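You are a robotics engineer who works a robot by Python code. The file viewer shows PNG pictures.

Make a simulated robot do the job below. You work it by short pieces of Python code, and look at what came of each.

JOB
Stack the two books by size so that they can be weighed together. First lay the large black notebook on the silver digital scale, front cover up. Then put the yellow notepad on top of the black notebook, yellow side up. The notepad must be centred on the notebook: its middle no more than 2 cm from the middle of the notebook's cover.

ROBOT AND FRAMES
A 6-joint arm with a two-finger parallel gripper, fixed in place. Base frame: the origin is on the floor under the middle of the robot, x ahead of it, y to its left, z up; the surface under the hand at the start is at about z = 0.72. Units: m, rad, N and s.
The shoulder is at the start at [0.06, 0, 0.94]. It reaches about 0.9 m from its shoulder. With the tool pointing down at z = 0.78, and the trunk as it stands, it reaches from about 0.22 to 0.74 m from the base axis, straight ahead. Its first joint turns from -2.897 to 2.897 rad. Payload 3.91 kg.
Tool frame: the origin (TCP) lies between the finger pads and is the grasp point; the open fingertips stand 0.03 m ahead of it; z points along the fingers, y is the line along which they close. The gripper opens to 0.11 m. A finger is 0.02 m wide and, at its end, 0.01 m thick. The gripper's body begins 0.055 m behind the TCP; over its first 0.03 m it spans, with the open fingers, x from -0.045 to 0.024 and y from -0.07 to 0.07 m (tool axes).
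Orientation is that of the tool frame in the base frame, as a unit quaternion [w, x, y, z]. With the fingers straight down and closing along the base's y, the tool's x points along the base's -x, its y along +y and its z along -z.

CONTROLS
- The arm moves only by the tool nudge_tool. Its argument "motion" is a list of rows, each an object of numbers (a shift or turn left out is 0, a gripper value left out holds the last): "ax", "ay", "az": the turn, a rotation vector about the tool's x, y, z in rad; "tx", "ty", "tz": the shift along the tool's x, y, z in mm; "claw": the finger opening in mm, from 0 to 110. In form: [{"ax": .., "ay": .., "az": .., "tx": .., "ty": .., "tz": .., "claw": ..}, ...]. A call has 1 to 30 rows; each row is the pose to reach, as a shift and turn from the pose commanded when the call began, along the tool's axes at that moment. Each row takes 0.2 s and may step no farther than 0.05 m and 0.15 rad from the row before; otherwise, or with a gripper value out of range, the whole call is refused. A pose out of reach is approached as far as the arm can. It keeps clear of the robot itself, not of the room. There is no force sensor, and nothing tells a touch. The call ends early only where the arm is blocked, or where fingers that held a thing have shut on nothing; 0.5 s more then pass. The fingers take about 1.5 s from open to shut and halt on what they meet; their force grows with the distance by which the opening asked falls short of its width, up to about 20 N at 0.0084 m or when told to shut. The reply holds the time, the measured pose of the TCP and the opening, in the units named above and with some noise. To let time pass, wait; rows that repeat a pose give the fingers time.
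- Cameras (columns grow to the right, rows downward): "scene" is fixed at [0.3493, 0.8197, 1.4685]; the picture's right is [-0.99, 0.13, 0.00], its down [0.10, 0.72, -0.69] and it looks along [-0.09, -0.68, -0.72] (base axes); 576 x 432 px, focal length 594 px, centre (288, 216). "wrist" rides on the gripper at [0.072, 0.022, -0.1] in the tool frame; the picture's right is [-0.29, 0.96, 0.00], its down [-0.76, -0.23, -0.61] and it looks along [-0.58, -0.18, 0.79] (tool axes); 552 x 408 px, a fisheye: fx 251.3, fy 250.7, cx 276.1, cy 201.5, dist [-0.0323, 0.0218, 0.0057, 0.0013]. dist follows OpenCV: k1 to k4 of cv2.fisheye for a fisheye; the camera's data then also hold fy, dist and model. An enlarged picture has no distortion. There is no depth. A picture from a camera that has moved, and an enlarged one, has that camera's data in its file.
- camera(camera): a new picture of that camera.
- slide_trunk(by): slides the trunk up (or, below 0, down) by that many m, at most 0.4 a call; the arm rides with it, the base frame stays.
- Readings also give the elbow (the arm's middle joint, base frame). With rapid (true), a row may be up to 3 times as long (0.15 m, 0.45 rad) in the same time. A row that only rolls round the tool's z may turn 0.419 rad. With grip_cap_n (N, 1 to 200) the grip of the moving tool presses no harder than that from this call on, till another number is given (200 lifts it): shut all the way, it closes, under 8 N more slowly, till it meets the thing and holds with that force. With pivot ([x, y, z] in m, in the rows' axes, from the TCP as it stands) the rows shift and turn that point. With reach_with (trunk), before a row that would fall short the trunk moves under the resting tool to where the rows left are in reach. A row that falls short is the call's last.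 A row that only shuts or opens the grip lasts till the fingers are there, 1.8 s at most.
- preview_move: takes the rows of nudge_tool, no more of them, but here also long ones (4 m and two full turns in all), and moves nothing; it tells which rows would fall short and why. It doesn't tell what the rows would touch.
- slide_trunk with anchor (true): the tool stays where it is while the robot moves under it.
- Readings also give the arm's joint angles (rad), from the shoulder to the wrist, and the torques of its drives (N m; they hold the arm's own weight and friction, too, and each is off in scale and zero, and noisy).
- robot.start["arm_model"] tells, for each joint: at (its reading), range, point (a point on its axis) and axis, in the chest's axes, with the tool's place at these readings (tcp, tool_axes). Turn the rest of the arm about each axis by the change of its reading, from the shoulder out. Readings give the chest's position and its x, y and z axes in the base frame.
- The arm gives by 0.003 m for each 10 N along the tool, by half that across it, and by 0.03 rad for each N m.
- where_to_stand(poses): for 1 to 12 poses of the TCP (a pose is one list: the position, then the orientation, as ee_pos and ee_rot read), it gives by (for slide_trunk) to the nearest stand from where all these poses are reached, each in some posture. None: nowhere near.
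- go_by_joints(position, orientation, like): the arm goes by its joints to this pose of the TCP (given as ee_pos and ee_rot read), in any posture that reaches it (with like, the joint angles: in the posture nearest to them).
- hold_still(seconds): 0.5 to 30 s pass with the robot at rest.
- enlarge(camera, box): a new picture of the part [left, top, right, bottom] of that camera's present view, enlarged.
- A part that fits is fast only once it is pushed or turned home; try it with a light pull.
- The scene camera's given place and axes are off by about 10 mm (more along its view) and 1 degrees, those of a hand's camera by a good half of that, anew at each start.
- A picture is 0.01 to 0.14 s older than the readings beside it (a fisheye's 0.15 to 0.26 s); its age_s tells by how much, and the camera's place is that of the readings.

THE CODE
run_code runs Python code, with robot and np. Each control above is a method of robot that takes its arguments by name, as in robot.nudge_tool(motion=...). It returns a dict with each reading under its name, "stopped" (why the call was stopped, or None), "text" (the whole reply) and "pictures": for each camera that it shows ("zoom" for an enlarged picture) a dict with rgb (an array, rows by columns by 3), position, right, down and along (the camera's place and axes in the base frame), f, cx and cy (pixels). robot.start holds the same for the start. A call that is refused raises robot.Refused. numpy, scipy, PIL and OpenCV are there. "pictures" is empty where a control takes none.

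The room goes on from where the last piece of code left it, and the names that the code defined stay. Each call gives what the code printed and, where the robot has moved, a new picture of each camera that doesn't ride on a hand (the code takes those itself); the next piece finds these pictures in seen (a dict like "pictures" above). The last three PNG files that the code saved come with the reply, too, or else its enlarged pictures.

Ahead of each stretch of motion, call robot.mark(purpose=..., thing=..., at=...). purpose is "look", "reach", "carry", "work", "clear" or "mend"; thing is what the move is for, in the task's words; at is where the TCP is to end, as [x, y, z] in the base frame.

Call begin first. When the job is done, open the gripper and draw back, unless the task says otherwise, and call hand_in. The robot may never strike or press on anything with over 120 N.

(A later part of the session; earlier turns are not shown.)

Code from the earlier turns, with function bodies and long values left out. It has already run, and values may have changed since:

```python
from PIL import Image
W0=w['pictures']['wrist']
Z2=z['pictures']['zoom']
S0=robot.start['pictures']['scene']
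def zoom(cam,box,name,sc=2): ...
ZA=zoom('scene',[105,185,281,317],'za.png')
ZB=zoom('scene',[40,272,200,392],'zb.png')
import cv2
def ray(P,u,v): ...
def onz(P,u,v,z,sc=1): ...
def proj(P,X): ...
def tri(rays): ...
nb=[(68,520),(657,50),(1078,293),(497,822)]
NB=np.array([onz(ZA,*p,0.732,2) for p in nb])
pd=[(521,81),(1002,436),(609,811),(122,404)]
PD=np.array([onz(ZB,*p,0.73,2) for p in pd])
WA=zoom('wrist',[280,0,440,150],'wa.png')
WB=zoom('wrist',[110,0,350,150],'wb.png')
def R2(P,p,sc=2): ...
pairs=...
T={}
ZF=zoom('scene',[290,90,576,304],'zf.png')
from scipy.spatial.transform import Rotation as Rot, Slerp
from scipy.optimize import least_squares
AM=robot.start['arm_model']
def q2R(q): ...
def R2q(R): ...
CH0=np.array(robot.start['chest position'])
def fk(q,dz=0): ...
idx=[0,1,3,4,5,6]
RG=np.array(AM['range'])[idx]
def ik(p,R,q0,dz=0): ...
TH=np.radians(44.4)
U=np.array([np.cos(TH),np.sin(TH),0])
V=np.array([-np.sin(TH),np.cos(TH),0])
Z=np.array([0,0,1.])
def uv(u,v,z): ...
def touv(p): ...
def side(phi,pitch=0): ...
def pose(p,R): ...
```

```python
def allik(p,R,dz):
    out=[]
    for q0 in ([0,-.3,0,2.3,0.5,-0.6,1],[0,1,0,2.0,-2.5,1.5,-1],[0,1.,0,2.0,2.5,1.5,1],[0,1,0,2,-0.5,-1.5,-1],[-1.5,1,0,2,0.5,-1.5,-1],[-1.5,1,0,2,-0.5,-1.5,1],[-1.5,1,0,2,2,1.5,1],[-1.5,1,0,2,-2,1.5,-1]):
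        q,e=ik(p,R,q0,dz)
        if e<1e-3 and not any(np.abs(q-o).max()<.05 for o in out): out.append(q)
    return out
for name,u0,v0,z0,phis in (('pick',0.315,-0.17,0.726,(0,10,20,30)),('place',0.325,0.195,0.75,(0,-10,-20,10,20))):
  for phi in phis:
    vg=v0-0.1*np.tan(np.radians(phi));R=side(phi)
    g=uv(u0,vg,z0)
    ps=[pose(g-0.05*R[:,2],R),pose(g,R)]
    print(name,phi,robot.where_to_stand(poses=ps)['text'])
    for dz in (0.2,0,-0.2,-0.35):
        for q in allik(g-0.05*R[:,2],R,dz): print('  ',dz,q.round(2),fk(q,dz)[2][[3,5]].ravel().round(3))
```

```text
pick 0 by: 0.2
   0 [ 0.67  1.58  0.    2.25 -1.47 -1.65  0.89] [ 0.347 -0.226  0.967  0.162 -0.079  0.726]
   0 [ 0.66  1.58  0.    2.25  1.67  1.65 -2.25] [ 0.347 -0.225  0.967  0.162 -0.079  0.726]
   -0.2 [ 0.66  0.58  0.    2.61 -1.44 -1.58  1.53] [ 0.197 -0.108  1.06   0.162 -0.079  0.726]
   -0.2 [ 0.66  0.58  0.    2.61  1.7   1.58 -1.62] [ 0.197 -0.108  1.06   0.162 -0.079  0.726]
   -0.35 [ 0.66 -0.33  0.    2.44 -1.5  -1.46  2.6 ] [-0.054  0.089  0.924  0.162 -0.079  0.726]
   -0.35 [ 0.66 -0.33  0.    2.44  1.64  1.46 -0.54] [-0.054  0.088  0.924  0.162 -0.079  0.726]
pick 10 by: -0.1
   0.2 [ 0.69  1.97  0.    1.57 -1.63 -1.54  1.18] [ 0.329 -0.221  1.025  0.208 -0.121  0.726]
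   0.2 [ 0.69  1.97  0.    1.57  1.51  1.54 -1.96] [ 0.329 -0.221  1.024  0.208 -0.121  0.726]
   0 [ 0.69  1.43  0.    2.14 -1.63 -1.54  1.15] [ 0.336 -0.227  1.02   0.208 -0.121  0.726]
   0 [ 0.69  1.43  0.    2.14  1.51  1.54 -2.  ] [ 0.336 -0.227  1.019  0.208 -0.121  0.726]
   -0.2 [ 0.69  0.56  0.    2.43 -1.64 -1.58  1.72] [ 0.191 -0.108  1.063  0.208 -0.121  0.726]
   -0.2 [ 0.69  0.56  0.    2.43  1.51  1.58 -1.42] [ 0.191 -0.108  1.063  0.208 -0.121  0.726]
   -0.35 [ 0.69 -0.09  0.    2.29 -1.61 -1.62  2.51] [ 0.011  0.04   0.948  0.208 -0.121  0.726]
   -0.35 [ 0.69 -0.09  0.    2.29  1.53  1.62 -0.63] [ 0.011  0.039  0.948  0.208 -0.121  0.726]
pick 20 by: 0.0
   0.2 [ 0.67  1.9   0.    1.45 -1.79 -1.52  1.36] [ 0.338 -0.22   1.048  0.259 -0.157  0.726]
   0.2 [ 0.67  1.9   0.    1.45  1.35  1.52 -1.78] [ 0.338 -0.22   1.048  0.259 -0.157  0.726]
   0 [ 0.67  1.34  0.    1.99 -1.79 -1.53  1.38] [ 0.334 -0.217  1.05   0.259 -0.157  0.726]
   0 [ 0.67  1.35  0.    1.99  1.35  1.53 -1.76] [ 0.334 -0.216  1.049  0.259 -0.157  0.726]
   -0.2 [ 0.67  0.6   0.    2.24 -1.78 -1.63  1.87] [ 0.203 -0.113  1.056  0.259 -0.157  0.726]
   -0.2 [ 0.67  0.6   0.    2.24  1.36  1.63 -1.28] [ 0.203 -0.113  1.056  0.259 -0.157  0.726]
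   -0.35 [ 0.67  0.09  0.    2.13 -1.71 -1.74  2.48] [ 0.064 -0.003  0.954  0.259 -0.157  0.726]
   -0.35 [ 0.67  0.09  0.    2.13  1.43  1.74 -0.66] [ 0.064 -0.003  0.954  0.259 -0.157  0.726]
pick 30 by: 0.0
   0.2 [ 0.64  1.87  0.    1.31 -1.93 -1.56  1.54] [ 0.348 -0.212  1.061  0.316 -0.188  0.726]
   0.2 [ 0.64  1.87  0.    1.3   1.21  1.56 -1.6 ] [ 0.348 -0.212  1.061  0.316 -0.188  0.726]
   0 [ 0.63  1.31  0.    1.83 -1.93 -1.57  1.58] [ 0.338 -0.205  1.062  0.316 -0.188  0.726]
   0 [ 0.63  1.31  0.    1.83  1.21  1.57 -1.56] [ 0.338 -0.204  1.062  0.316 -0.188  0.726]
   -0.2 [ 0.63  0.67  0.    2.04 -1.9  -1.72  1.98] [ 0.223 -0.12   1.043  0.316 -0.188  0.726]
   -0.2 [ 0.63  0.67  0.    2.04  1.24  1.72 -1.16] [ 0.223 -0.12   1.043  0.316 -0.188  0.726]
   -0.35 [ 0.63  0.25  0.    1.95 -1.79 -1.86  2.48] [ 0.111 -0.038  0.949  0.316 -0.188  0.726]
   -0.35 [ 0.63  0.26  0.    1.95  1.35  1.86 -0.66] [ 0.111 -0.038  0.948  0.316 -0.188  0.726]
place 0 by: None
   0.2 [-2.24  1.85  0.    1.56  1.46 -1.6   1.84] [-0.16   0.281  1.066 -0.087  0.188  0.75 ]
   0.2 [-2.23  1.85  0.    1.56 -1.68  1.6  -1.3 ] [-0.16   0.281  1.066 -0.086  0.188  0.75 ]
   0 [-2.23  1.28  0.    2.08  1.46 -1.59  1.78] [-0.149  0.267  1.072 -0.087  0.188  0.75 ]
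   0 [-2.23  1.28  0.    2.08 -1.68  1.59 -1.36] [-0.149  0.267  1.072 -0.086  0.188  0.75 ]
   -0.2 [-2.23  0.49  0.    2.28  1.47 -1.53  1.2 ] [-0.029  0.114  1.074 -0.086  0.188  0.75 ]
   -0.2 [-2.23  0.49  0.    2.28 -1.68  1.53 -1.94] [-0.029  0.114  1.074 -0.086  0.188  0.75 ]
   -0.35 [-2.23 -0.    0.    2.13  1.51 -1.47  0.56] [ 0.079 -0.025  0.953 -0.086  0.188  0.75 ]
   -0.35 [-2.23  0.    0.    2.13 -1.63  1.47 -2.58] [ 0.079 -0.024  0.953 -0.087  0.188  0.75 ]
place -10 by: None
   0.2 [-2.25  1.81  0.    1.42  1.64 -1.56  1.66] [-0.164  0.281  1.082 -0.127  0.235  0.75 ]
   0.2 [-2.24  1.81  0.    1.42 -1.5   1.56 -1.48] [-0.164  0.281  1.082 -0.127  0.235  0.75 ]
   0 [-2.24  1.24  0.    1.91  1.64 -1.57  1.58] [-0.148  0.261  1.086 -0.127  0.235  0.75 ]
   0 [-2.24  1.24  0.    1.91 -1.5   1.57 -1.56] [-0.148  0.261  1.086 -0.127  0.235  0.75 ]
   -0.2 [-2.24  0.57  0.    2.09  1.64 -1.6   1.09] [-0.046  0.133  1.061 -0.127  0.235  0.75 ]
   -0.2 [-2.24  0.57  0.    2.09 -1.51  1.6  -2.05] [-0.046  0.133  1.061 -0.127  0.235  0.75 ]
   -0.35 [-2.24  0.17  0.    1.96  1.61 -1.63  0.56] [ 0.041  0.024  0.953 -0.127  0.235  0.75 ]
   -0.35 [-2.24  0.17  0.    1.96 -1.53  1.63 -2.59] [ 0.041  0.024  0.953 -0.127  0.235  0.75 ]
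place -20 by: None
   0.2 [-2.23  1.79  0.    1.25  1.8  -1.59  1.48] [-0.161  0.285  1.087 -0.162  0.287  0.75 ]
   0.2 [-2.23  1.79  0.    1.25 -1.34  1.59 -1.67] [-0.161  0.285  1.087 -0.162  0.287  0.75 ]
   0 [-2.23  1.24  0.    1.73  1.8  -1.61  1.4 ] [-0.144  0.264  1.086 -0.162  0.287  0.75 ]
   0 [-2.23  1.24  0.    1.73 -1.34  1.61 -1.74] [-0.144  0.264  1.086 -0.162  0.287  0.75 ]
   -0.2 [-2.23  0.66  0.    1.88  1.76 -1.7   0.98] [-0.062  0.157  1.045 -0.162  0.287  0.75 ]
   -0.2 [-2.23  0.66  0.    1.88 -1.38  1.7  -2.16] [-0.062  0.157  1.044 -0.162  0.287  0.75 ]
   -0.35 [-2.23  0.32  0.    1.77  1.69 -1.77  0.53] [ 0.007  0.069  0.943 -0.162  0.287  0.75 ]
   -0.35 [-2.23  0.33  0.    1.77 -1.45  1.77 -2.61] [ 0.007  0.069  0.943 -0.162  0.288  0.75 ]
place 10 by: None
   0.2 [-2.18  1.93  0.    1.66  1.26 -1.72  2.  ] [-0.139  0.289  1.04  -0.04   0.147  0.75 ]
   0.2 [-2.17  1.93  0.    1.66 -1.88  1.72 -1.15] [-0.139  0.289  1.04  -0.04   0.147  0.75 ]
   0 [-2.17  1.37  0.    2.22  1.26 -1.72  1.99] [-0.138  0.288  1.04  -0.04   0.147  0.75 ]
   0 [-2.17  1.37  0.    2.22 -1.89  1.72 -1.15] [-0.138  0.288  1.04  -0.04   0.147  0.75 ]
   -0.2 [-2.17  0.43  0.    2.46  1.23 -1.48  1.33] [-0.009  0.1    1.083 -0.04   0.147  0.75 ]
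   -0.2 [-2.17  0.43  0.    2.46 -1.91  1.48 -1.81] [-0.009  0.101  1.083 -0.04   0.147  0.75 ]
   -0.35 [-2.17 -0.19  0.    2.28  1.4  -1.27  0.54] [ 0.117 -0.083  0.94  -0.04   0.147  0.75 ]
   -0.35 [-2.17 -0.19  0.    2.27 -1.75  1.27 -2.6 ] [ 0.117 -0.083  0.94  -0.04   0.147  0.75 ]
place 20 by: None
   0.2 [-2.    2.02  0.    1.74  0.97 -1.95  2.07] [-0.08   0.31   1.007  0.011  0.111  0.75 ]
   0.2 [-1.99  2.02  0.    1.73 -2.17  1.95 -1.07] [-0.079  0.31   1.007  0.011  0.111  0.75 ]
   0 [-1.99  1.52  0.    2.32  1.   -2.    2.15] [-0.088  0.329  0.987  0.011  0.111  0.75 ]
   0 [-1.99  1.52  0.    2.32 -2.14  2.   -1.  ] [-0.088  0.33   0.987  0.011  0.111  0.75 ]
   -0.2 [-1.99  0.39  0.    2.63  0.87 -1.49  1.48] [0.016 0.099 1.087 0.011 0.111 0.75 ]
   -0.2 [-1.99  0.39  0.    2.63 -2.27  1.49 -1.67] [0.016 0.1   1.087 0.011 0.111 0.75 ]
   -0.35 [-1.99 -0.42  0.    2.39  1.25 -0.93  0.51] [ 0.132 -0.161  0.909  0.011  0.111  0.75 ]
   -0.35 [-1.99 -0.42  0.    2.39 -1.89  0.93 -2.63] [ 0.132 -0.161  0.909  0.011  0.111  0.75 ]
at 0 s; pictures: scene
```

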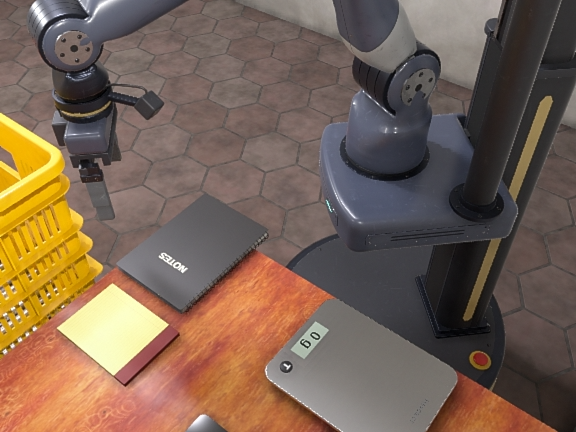

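```python
for z in (0.76,0.775):
  print('shoulder ring',onz(ZF,382,245,z,2),'pole',onz(ZF,752,455,z,2),onz(ZF,695,430,z+.02,2),onz(ZF,826,440,z+.02,2),'chest corners',onz(ZF,240,550,z,2),onz(ZF,140,145,z,2),onz(ZF,925,475,z,2))
for vg in (0.10,0.15,0.20,0.25,0.30,0.35):
    row=[]
    for phi in (-90,-70,-55,-40,-30,-20,-10,0,20,40,60,80):
        R=side(phi);g=uv(0.33,vg,0.75)
        r=robot.where_to_stand(poses=[pose(g-0.04*R[:,2],R),pose(g,R)])
        row.append((phi,r.get('by')))
    print(vg,row)
print(r)
```

```text
shoulder ring [0.0607 0.0074 0.76  ] pole [-0.0597  0.1606  0.76  ] [-0.03    0.1621  0.78  ] [-0.0812  0.1748  0.78  ] chest corners [0.1638 0.1853 0.76  ] [ 0.1577 -0.0803  0.76  ] [-0.1268  0.1814  0.76  ]
shoulder ring [0.0669 0.0246 0.775 ] pole [-0.051   0.1745  0.775 ] [-0.0217  0.1764  0.795 ] [-0.0718  0.1889  0.795 ] chest corners [0.1678 0.1987 0.775 ] [ 0.1617 -0.0612  0.775 ] [-0.1167  0.1949  0.775 ]
0.1 [(-90, 0.0), (-70, 0.0), (-55, None), (-40, None), (-30, None), (-20, None), (-10, None), (0, None), (20, None), (40, None), (60, 0.2), (80, -0.1)]
0.15 [(-90, None), (-70, None), (-55, None), (-40, None), (-30, None), (-20, None), (-10, None), (0, None), (20, None), (40, None), (60, None), (80, -0.1)]
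0.2 [(-90, None), (-70, None), (-55, None), (-40, None), (-30, None), (-20, None), (-10, None), (0, None), (20, None), (40, None), (60, None), (80, -0.1)]
0.25 [(-90, None), (-70, None), (-55, None), (-40, None), (-30, None), (-20, None), (-10, None), (0, None), (20, None), (40, None), (60, 0.2), (80, -0.1)]
0.3 [(-90, None), (-70, None), (-55, None), (-40, None), (-30, None), (-20, None), (-10, None), (0, None), (20, None), (40, -0.1), (60, -0.1), (80, 0.0)]
0.35 [(-90, None), (-70, None), (-55, None), (-40, None), (-30, None), (-20, None), (-10, None), (0, None), (20, None), (40, None), (60, 0.0), (80, 0.0)]
{'stopped': None, 'text': 'by: 0.0', 'by': 0.0, 'pictures': {}}
at 0 s; pictures: scene
```

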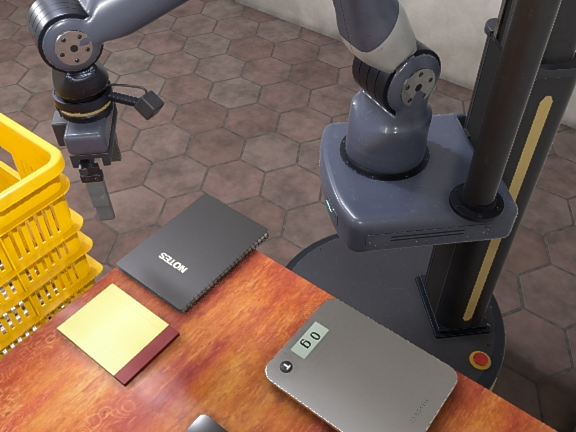

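```python
Rd=q2R([0,0,1,0])
for z in (0.3,0.2,0.1,0.05,0.0): print(z,robot.where_to_stand(poses=[pose([0.6,0,z],Rd)])['text'])
for ug in (0.33,0.345,0.36):
  for vg in (0.09,0.12,0.15,0.18):
    row=[]
    for phi in (20,30,35,40,45,50,55,60,65,70):
        R=side(phi);g=uv(ug,vg,0.75)
        r=robot.where_to_stand(poses=[pose(g,R)])
        w=g-0.205*R[:,2]
        row.append((phi,r.get('by'),round(float(np.hypot(w[0]-.061,w[1])),3)))
    print(ug,vg,row)
```

```text
0.3 by: -0.3
0.2 by: -0.3
0.1 by: -0.3
0.05 by: -0.3
0.0 by: None
0.33 0.09 [(20, None, 0.113), (30, None, 0.113), (35, None, 0.119), (40, None, 0.129), (45, 0.2, 0.142), (50, 0.2, 0.157), (55, 0.2, 0.172), (60, -0.1, 0.189), (65, -0.1, 0.207), (70, -0.1, 0.224)]
0.33 0.12 [(20, None, 0.132), (30, None, 0.124), (35, None, 0.127), (40, None, 0.133), (45, None, 0.143), (50, None, 0.155), (55, 0.2, 0.169), (60, 0.2, 0.185), (65, -0.1, 0.201), (70, -0.1, 0.218)]
0.33 0.15 [(20, 0.2, 0.154), (30, None, 0.141), (35, None, 0.14), (40, None, 0.143), (45, None, 0.149), (50, None, 0.159), (55, None, 0.171), (60, -0.3, 0.185), (65, -0.1, 0.2), (70, -0.1, 0.216)]
0.33 0.18 [(20, 0.2, 0.179), (30, None, 0.162), (35, None, 0.158), (40, None, 0.158), (45, None, 0.161), (50, None, 0.168), (55, None, 0.177), (60, -0.1, 0.189), (65, -0.1, 0.203), (70, -0.1, 0.218)]
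0.345 0.09 [(20, None, 0.125), (30, None, 0.128), (35, None, 0.134), (40, None, 0.144), (45, 0.2, 0.157), (50, 0.2, 0.171), (55, 0.2, 0.187), (60, -0.1, 0.204), (65, -0.1, 0.221), (70, -0.1, 0.239)]
0.345 0.12 [(20, None, 0.143), (30, None, 0.138), (35, None, 0.141), (40, None, 0.148), (45, None, 0.157), (50, 0.2, 0.17), (55, 0.2, 0.184), (60, -0.1, 0.199), (65, -0.1, 0.216), (70, -0.1, 0.233)]
0.345 0.15 [(20, 0.2, 0.164), (30, None, 0.153), (35, None, 0.153), (40, None, 0.157), (45, None, 0.164), (50, None, 0.173), (55, -0.3, 0.185), (60, -0.1, 0.199), (65, -0.1, 0.215), (70, -0.1, 0.231)]
0.345 0.18 [(20, 0.2, 0.187), (30, None, 0.173), (35, None, 0.17), (40, None, 0.171), (45, 0.2, 0.175), (50, 0.2, 0.182), (55, -0.1, 0.192), (60, -0.1, 0.204), (65, -0.1, 0.218), (70, -0.1, 0.233)]
0.36 0.09 [(20, None, 0.139), (30, None, 0.142), (35, None, 0.149), (40, 0.2, 0.159), (45, 0.2, 0.172), (50, 0.2, 0.186), (55, -0.1, 0.202), (60, -0.1, 0.219), (65, -0.1, 0.236), (70, -0.1, 0.253)]
0.36 0.12 [(20, None, 0.155), (30, None, 0.151), (35, None, 0.155), (40, None, 0.162), (45, None, 0.172), (50, 0.2, 0.185), (55, -0.1, 0.199), (60, -0.1, 0.214), (65, 0.0, 0.231), (70, 0.0, 0.248)]
0.36 0.15 [(20, 0.2, 0.174), (30, None, 0.166), (35, None, 0.166), (40, None, 0.171), (45, -0.3, 0.178), (50, -0.3, 0.188), (55, -0.1, 0.2), (60, -0.1, 0.214), (65, -0.1, 0.23), (70, 0.0, 0.246)]
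0.36 0.18 [(20, -0.1, 0.196), (30, 0.2, 0.184), (35, 0.2, 0.182), (40, 0.2, 0.183), (45, 0.2, 0.188), (50, -0.1, 0.196), (55, -0.1, 0.206), (60, -0.1, 0.219), (65, -0.1, 0.233), (70, -0.1, 0.248)]
at 0 s; pictures: scene
```

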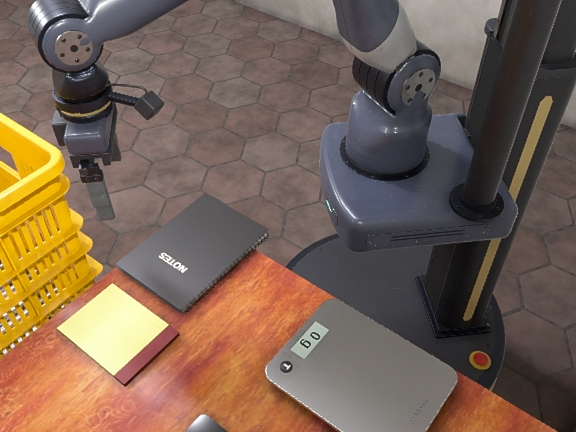

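```python
DZNOW=0.0
def ok(p,R,dz):
    r=robot.where_to_stand(poses=[pose(np.array(p)-(dz-DZNOW)*Z,R)]);return r.get('by')==0.0
phis=(10,20,30,35,40,45,50,55,60,65)
print(phis)
for ug,vg in ((0.335,0.13),(0.335,0.16),(0.35,0.13),(0.35,0.16)):
  for dz in (-0.1,-0.15,-0.25,-0.3,-0.34,-0.375):
    print(ug,vg,dz,''.join('  #' if ok(uv(ug,vg,.75),side(phi),dz) else '  .' for phi in phis))
```

```text
(10, 20, 30, 35, 40, 45, 50, 55, 60, 65)
0.335 0.13 -0.1   .  .  .  .  .  .  .  .  #  #
0.335 0.13 -0.15   .  .  .  .  .  .  .  .  .  #
0.335 0.13 -0.25   .  .  .  .  .  .  .  .  .  #
0.335 0.13 -0.3   .  .  .  .  .  .  .  .  #  #
0.335 0.13 -0.34   #  .  .  .  .  #  #  #  #  #
0.335 0.13 -0.375   #  #  #  #  #  #  #  #  #  #
0.335 0.16 -0.1   .  .  .  .  .  .  .  .  #  #
0.335 0.16 -0.15   .  .  .  .  .  .  .  .  .  #
0.335 0.16 -0.25   .  .  .  .  .  .  .  .  .  #
0.335 0.16 -0.3   #  .  .  .  .  .  .  .  #  #
0.335 0.16 -0.34   #  #  #  #  #  #  #  #  #  #
0.335 0.16 -0.375   #  #  #  #  #  #  #  #  #  #
0.35 0.13 -0.1   .  .  .  .  .  .  .  #  #  #
0.35 0.13 -0.15   .  .  .  .  .  .  .  .  .  #
0.35 0.13 -0.25   .  .  .  .  .  .  .  .  #  #
0.35 0.13 -0.3   .  .  .  .  .  .  .  #  #  #
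0.35 0.13 -0.34   #  #  #  #  #  #  #  #  #  #
0.35 0.13 -0.375   #  #  #  #  #  #  #  #  #  #
0.35 0.16 -0.1   #  .  .  .  .  .  .  #  #  #
0.35 0.16 -0.15   .  .  .  .  .  .  .  .  #  #
0.35 0.16 -0.25   .  .  .  .  .  .  .  .  #  #
0.35 0.16 -0.3   #  .  .  .  .  .  #  #  #  #
0.35 0.16 -0.34   #  #  #  #  #  #  #  #  #  #
0.35 0.16 -0.375   #  #  #  #  #  #  #  #  #  #
at 0 s; pictures: scene
```

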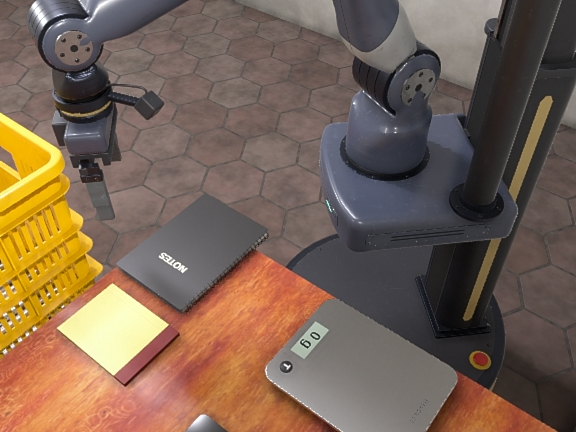

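```python
from scipy.interpolate import PchipInterpolator
CMD=[np.array(robot.start['ee_pos']),q2R([0,0,1,0]),110.]
def mkrows(ps):
    p0,R0=CMD[0],CMD[1];rows=[]
    for p,R,c in ps:
        t=R0.T@(p-p0)*1000;a=Rot.from_matrix(R0.T@R).as_rotvec()
        rows.append(dict(tx=float(t[0]),ty=float(t[1]),tz=float(t[2]),ax=float(a[0]),ay=float(a[1]),az=float(a[2]),claw=float(c)))
    return rows
def plan(wps,vl=0.04,va=0.13,ramp=2.5):
    wps=[tuple(CMD)]+list(wps)
    P=np.array([w[0] for w in wps]);A=np.array([Rot.from_matrix(CMD[1].T@w[1]).as_rotvec() for w in wps]);C=np.array([w[2] for w in wps],float)
    d=[max(np.linalg.norm(P[i+1]-P[i])/vl,np.linalg.norm(A[i+1]-A[i])/va,1e-3) for i in range(len(P)-1)]
    s=np.r_[0,np.cumsum(d)];f=PchipInterpolator(s,np.c_[P,A,C])
    ss=np.linspace(0,s[-1],400);X=f(ss);RR=Rot.from_rotvec(X[:,3:6])
    dd=np.maximum(np.linalg.norm(np.diff(X[:,:3],axis=0),axis=1)/vl,(RR[:-1].inv()*RR[1:]).magnitude()/va)+1e-9
    L=np.r_[0,np.cumsum(dd)];n=int(np.ceil(L[-1]+ramp));tt=np.linspace(0,n,n*20+1)
    vv=np.minimum(1,np.minimum(tt,n-tt)/ramp);cc=np.r_[0,np.cumsum((vv[1:]+vv[:-1])/2)];cc=cc/cc[-1]*L[-1]
    out=[]
    for k in range(1,n+1):
        x=f(np.interp(cc[k*20],L,ss));out.append((x[:3],CMD[1]@Rot.from_rotvec(x[3:6]).as_matrix(),float(np.clip(x[6],0,110))))
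    return out
def run(ps,**kw):
    global LAST
    r=robot.nudge_tool(motion=mkrows(ps),**kw);LAST=r
    CMD[0],CMD[1],CMD[2]=np.array(ps[-1][0]),ps[-1][1],ps[-1][2]
    print(r['text']);print('stopped',r['stopped'],'err mm',(np.array(r['ee_pos'])-CMD[0])*1000,'rot',Rot.from_matrix(CMD[1].T@q2R(r['ee_rot'])).as_rotvec())
    return r
def joints(ps,q,dz,every=3):
    for i,(p,R,c) in enumerate(ps):
        q,e=ik(p,R,q,dz)
        if i%every==0 or i==len(ps)-1: print(i,touv(p).round(3),q.round(2),round(e,4),'elbow',fk(q,dz)[2][3].round(3),'wrist uv',touv(fk(q,dz)[2][5]).round(3))
    return q
# crate corner
for p in [(63,160),(83,217),(93,243),(102,268)]:
    o,d=ray(S0,*p);o2,d2=ray(W0,440/2,335/2);n=np.cross(d2,Z);t=((o2-o)@n)/(d@n);print('crate',touv(o+t*d))
for phi in (20,25,30):
    R=side(phi);t=np.tan(np.radians(phi))
    g=uv(0.312,-0.17-0.1*t,0.726);h=uv(0.322,0.19-0.1*t,0.745)
    print(phi,'pick',[ok(g-k*R[:,2],R,-.375) for k in (0,.03,.06)],'place',[ok(h-k*R[:,2],R,-.375) for k in (0,.02,.04,.05,.06)],
      'carry',[ok(g+(h-g)*s+Z*0.03,R,-.375) for s in np.linspace(0,1,9)])
RG25=side(25);G=uv(0.312,-0.217,0.726)
B=G-0.07*RG25[:,2];B[2]=0.83
ps=plan([(B,RG25,60)]);print(len(ps));print(robot.preview_move(motion=mkrows(ps))['text'])
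qB=joints(ps,robot.start['joint angles'],0)
print([ok(B,RG25,dz) for dz in np.linspace(0,-.375,9)])
```

```text
crate [ 0.4734 -0.3935  0.8371]
crate [ 0.4735 -0.3955  0.7023]
crate [ 0.4734 -0.3935  0.6331]
crate [ 0.4734 -0.3937  0.5587]
20 pick [True, True, True] place [True, True, True, True, True] carry [True, True, True, False, False, True, True, True, True]
25 pick [True, True, True] place [True, True, False, False, False] carry [True, True, True, True, False, False, True, True, True]
30 pick [True, True, True] place [True, False, False, False, False] carry [True, True, True, True, False, False, False, True, True]
15
every row is in reach
0 [ 0.49  -0.227  0.929] [-0.37  0.56  0.    1.31  0.02  1.26  0.37] 0.0 elbow [0.218 0.061 1.263] wrist uv [ 0.486 -0.23   1.134]
3 [ 0.44  -0.231  0.909] [-0.19  0.43  0.    1.62  0.38  0.99  0.05] 0.0 elbow [0.182 0.022 1.283] wrist uv [ 0.382 -0.27   1.101]
6 [ 0.381 -0.236  0.884] [ 0.1   0.4   0.    1.9   0.93  0.96 -0.57] 0.0 elbow [ 0.176 -0.012  1.285] wrist uv [ 0.265 -0.307  1.038]
9 [ 0.322 -0.241  0.86 ] [ 0.4   0.57  0.    2.06  1.24  1.22 -1.1 ] 0.0 elbow [ 0.22  -0.068  1.261] wrist uv [ 0.162 -0.329  0.953]
12 [ 0.264 -0.245  0.836] [ 0.67  0.88  0.    2.07  1.23  1.53 -1.41] 0.0 elbow [ 0.267 -0.163  1.193] wrist uv [ 0.081 -0.335  0.857]
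14 [ 0.249 -0.247  0.83 ] [ 0.73  0.98  0.    2.06  1.2   1.61 -1.47] 0.0 elbow [ 0.273 -0.19   1.167] wrist uv [ 0.063 -0.333  0.83 ]
[True, True, True, True, True, True, True, True, True]
at 0 s; pictures: scene
```

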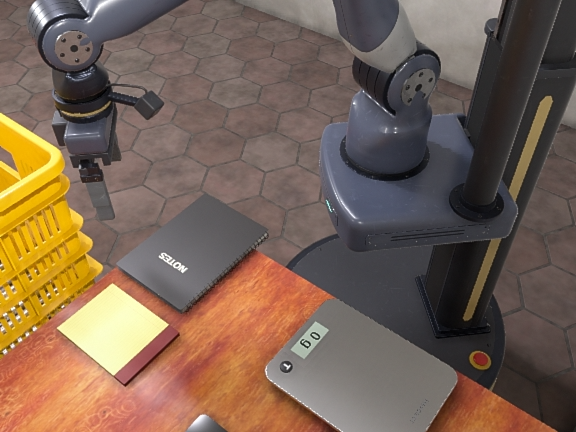

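```python
R20=side(20);G=uv(0.312,-0.17-0.1*np.tan(np.radians(20)),0.726)
B=G-0.07*R20[:,2];B[2]=0.83
print([ok(B,R20,dz) for dz in np.linspace(0,-.375,16)])
ps=plan([(B,R20,50)]);pv=robot.preview_move(motion=mkrows(ps))['text'];print(pv)
if all(ok(B,R20,dz) for dz in np.linspace(0,-.375,16)) and 'every row' in pv:
    robot.mark(purpose='reach',thing='large black notebook',at=[float(a) for a in G])
    r=run(ps)
    print(r['pictures'].keys())
    rB=robot.camera(camera='wrist');W1=rB['pictures']['wrist']
    Image.fromarray(W1['rgb']).resize((1104,816),Image.LANCZOS).save('w1.png')
```

```text
[True, True, True, True, True, True, True, True, True, True, True, True, True, True, True, True]
every row is in reach
time: 3.4
ee_pos: [0.3366, 0.0065, 0.8307]
ee_rot: [0.155, 0.156, 0.69, 0.689]
gripper_width: 0.0507
joint angles: [0.761, 0.983, 0.0, 2.15, 1.255, 1.573, -1.56]
joint torques: [-0.32, -13.95, 0.18, 1.51, -0.02, 1.04, 0.09]
elbow: [0.268, -0.1986, 1.1665]
joints allow a turn about the tool's z of: [4.538, -1.396]
trunk travel left (down, up): [-0.38, 0.21]
chest position: [0.0003, 0.0004, 0.9397]
chest axes: [[1.0, 0.0, -0.0004], [0.0, 1.0, 0.0002], [0.0004, -0.0002, 1.0]]
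stopped None err mm [-0.4779 -1.2017  0.7   ] rot [0.0017 0.0032 0.0011]
dict_keys([])
at 3 s; pictures: scene, w1.png
```

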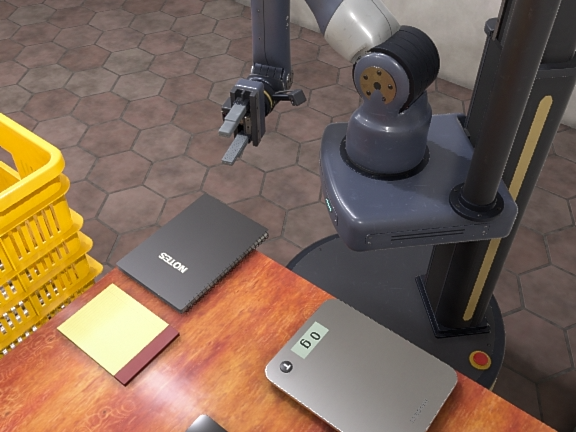

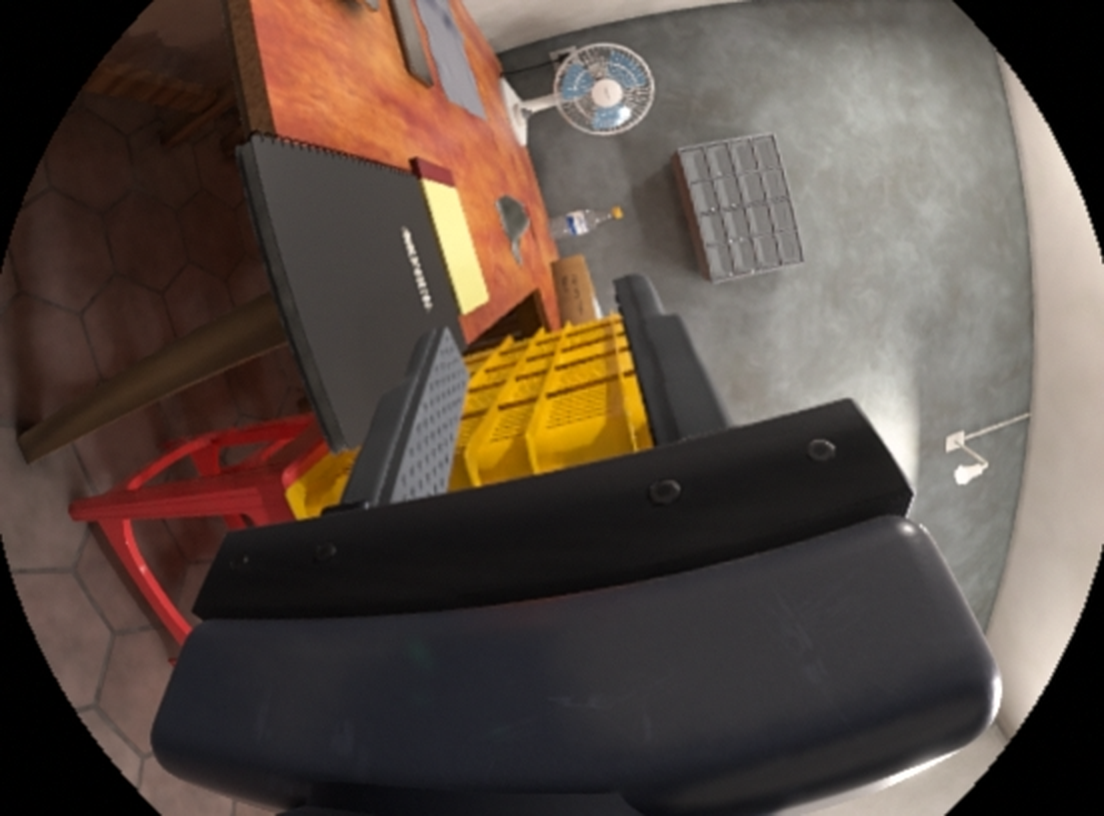

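```python
print({a:b for a,b in rB.items() if a!='pictures'})
rB1=LAST
WC=zoom('wrist',[180,65,280,175],'wc.png')
WD=zoom('wrist',[90,0,250,240],'wd.png')
ZG=zoom('scene',[200,80,320,170],'zg.png')
```

```text
{'stopped': None, 'text': 'taken', 'taken': ''}
wc.png (552, 552, 3) {'position': array([ 0.2293, -0.0547,  0.8526]), 'right': array([ 0.2651, -0.1261,  0.9559]), 'down': array([ 0.4216, -0.8765, -0.2325]), 'along': array([ 0.8672,  0.4647, -0.1792]), 'f': 1014.0, 'cx': 498.8, 'cy': 659.5, 'age_s': 0.213}
wd.png (552, 552, 3) {'position': array([ 0.2293, -0.0547,  0.8526]), 'right': array([ 0.2651, -0.1261,  0.9559]), 'down': array([ 0.4216, -0.8765, -0.2325]), 'along': array([ 0.8672,  0.4647, -0.1792]), 'f': 345.4, 'cx': 517.4, 'cy': 484.7, 'age_s': 0.213}
zg.png (432, 576, 3) {'position': array([0.3493, 0.8197, 1.4685]), 'right': array([-0.9912,  0.1323,  0.    ]), 'down': array([ 0.0957,  0.7169, -0.6905]), 'along': array([-0.0913, -0.6845, -0.7233]), 'f': 2848.6, 'cx': 422.4, 'cy': 652.8, 'age_s': 0.087}
at 3 s; pictures: wc.png, wd.png, zg.png
```

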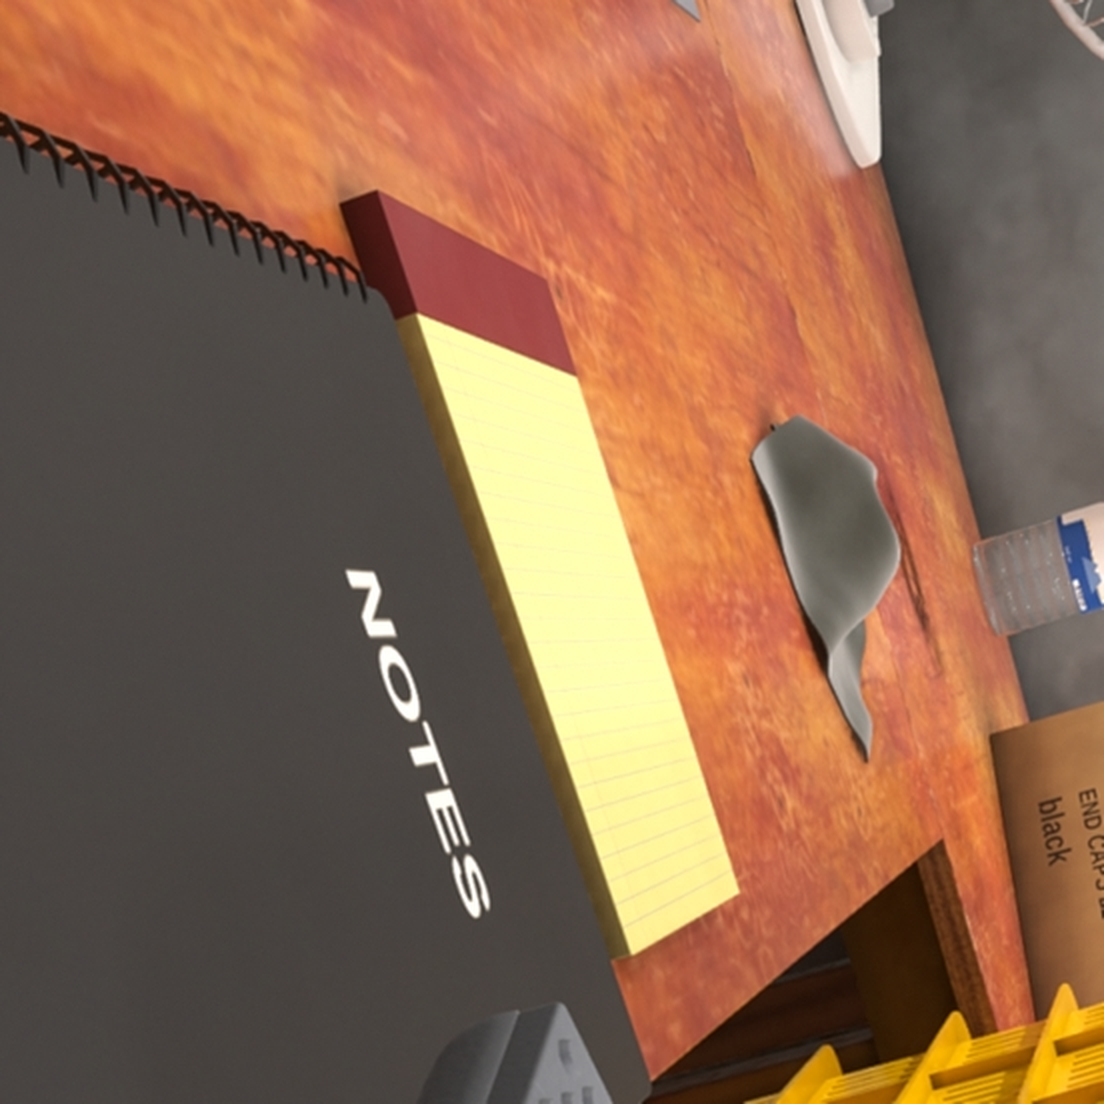

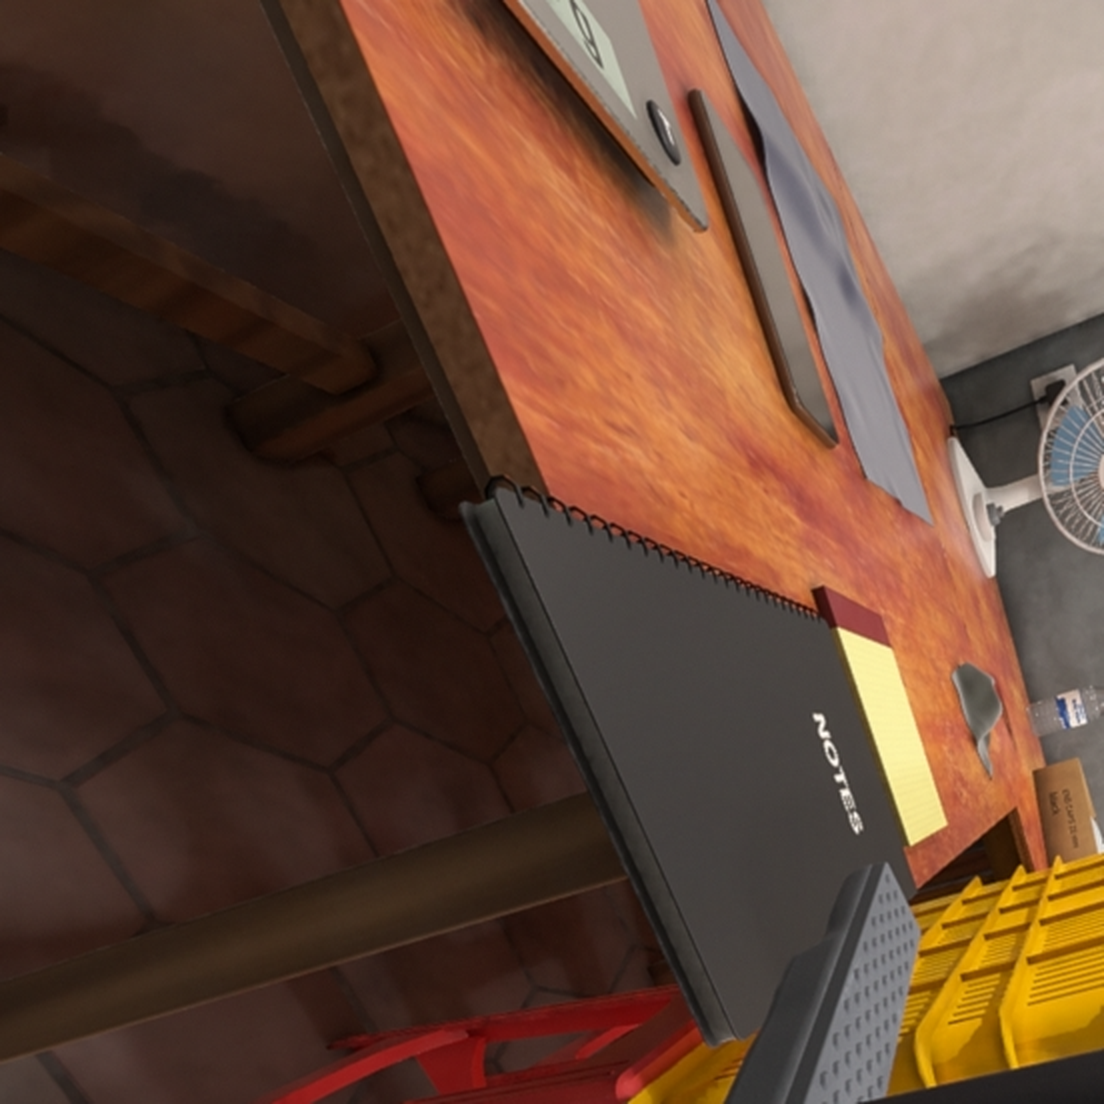

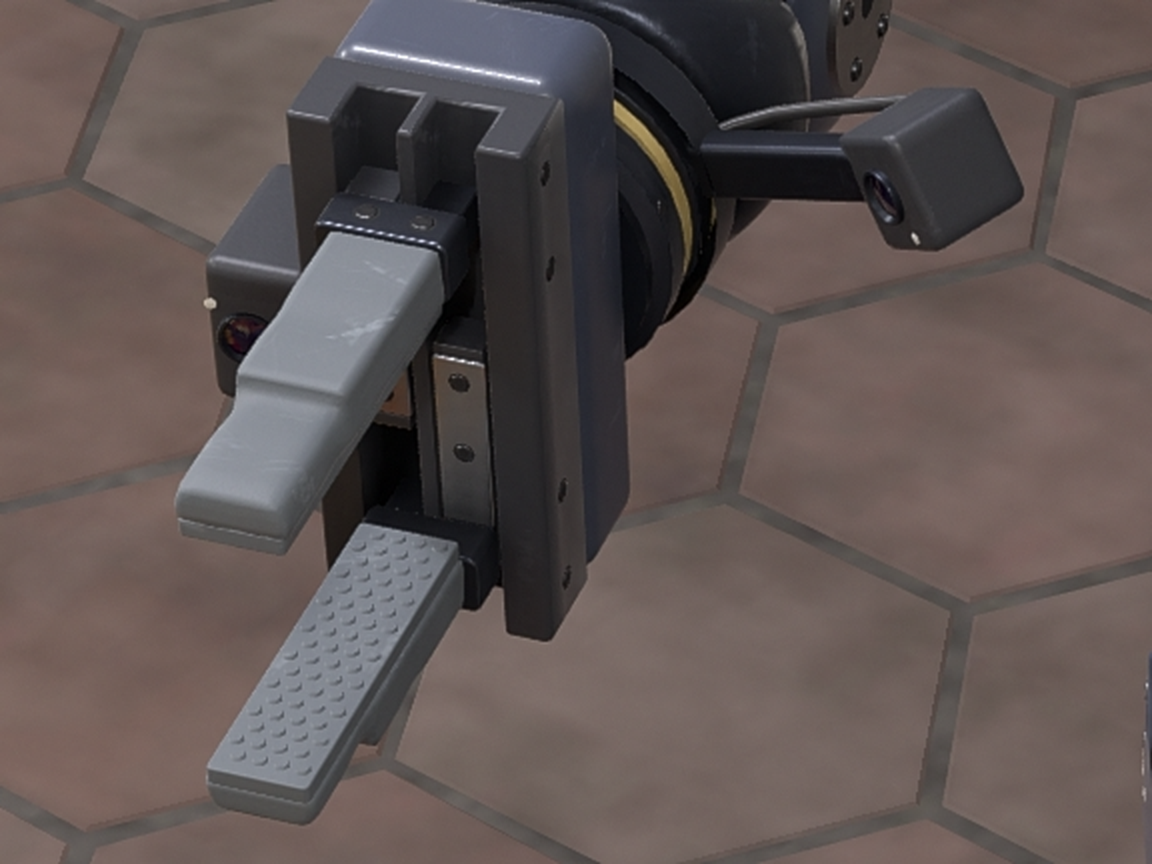

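```python
WE=zoom('wrist',[130,0,210,30],'we.png')
WF=zoom('wrist',[200,120,345,215],'wf.png')
ZH=zoom('scene',[255,285,465,432],'zh.png')
```

```text
we.png (552, 552, 3) {'position': array([ 0.2293, -0.0547,  0.8526]), 'right': array([ 0.2651, -0.1261,  0.9559]), 'down': array([ 0.4216, -0.8765, -0.2325]), 'along': array([ 0.8672,  0.4647, -0.1792]), 'f': 957.8, 'cx': 865.8, 'cy': 1283.0, 'age_s': 0.213}
wf.png (552, 552, 3) {'position': array([ 0.2293, -0.0547,  0.8526]), 'right': array([ 0.2651, -0.1261,  0.9559]), 'down': array([ 0.4216, -0.8765, -0.2325]), 'along': array([ 0.8672,  0.4647, -0.1792]), 'f': 890.1, 'cx': 290.3, 'cy': 407.1, 'age_s': 0.213}
zh.png (432, 576, 3) {'position': array([0.3493, 0.8197, 1.4685]), 'right': array([-0.9912,  0.1323,  0.    ]), 'down': array([ 0.0957,  0.7169, -0.6905]), 'along': array([-0.0913, -0.6845, -0.7233]), 'f': 1627.8, 'cx': 90.5, 'cy': -160.5, 'age_s': 0.087}
at 3 s; pictures: we.png, wf.png, zh.png
```

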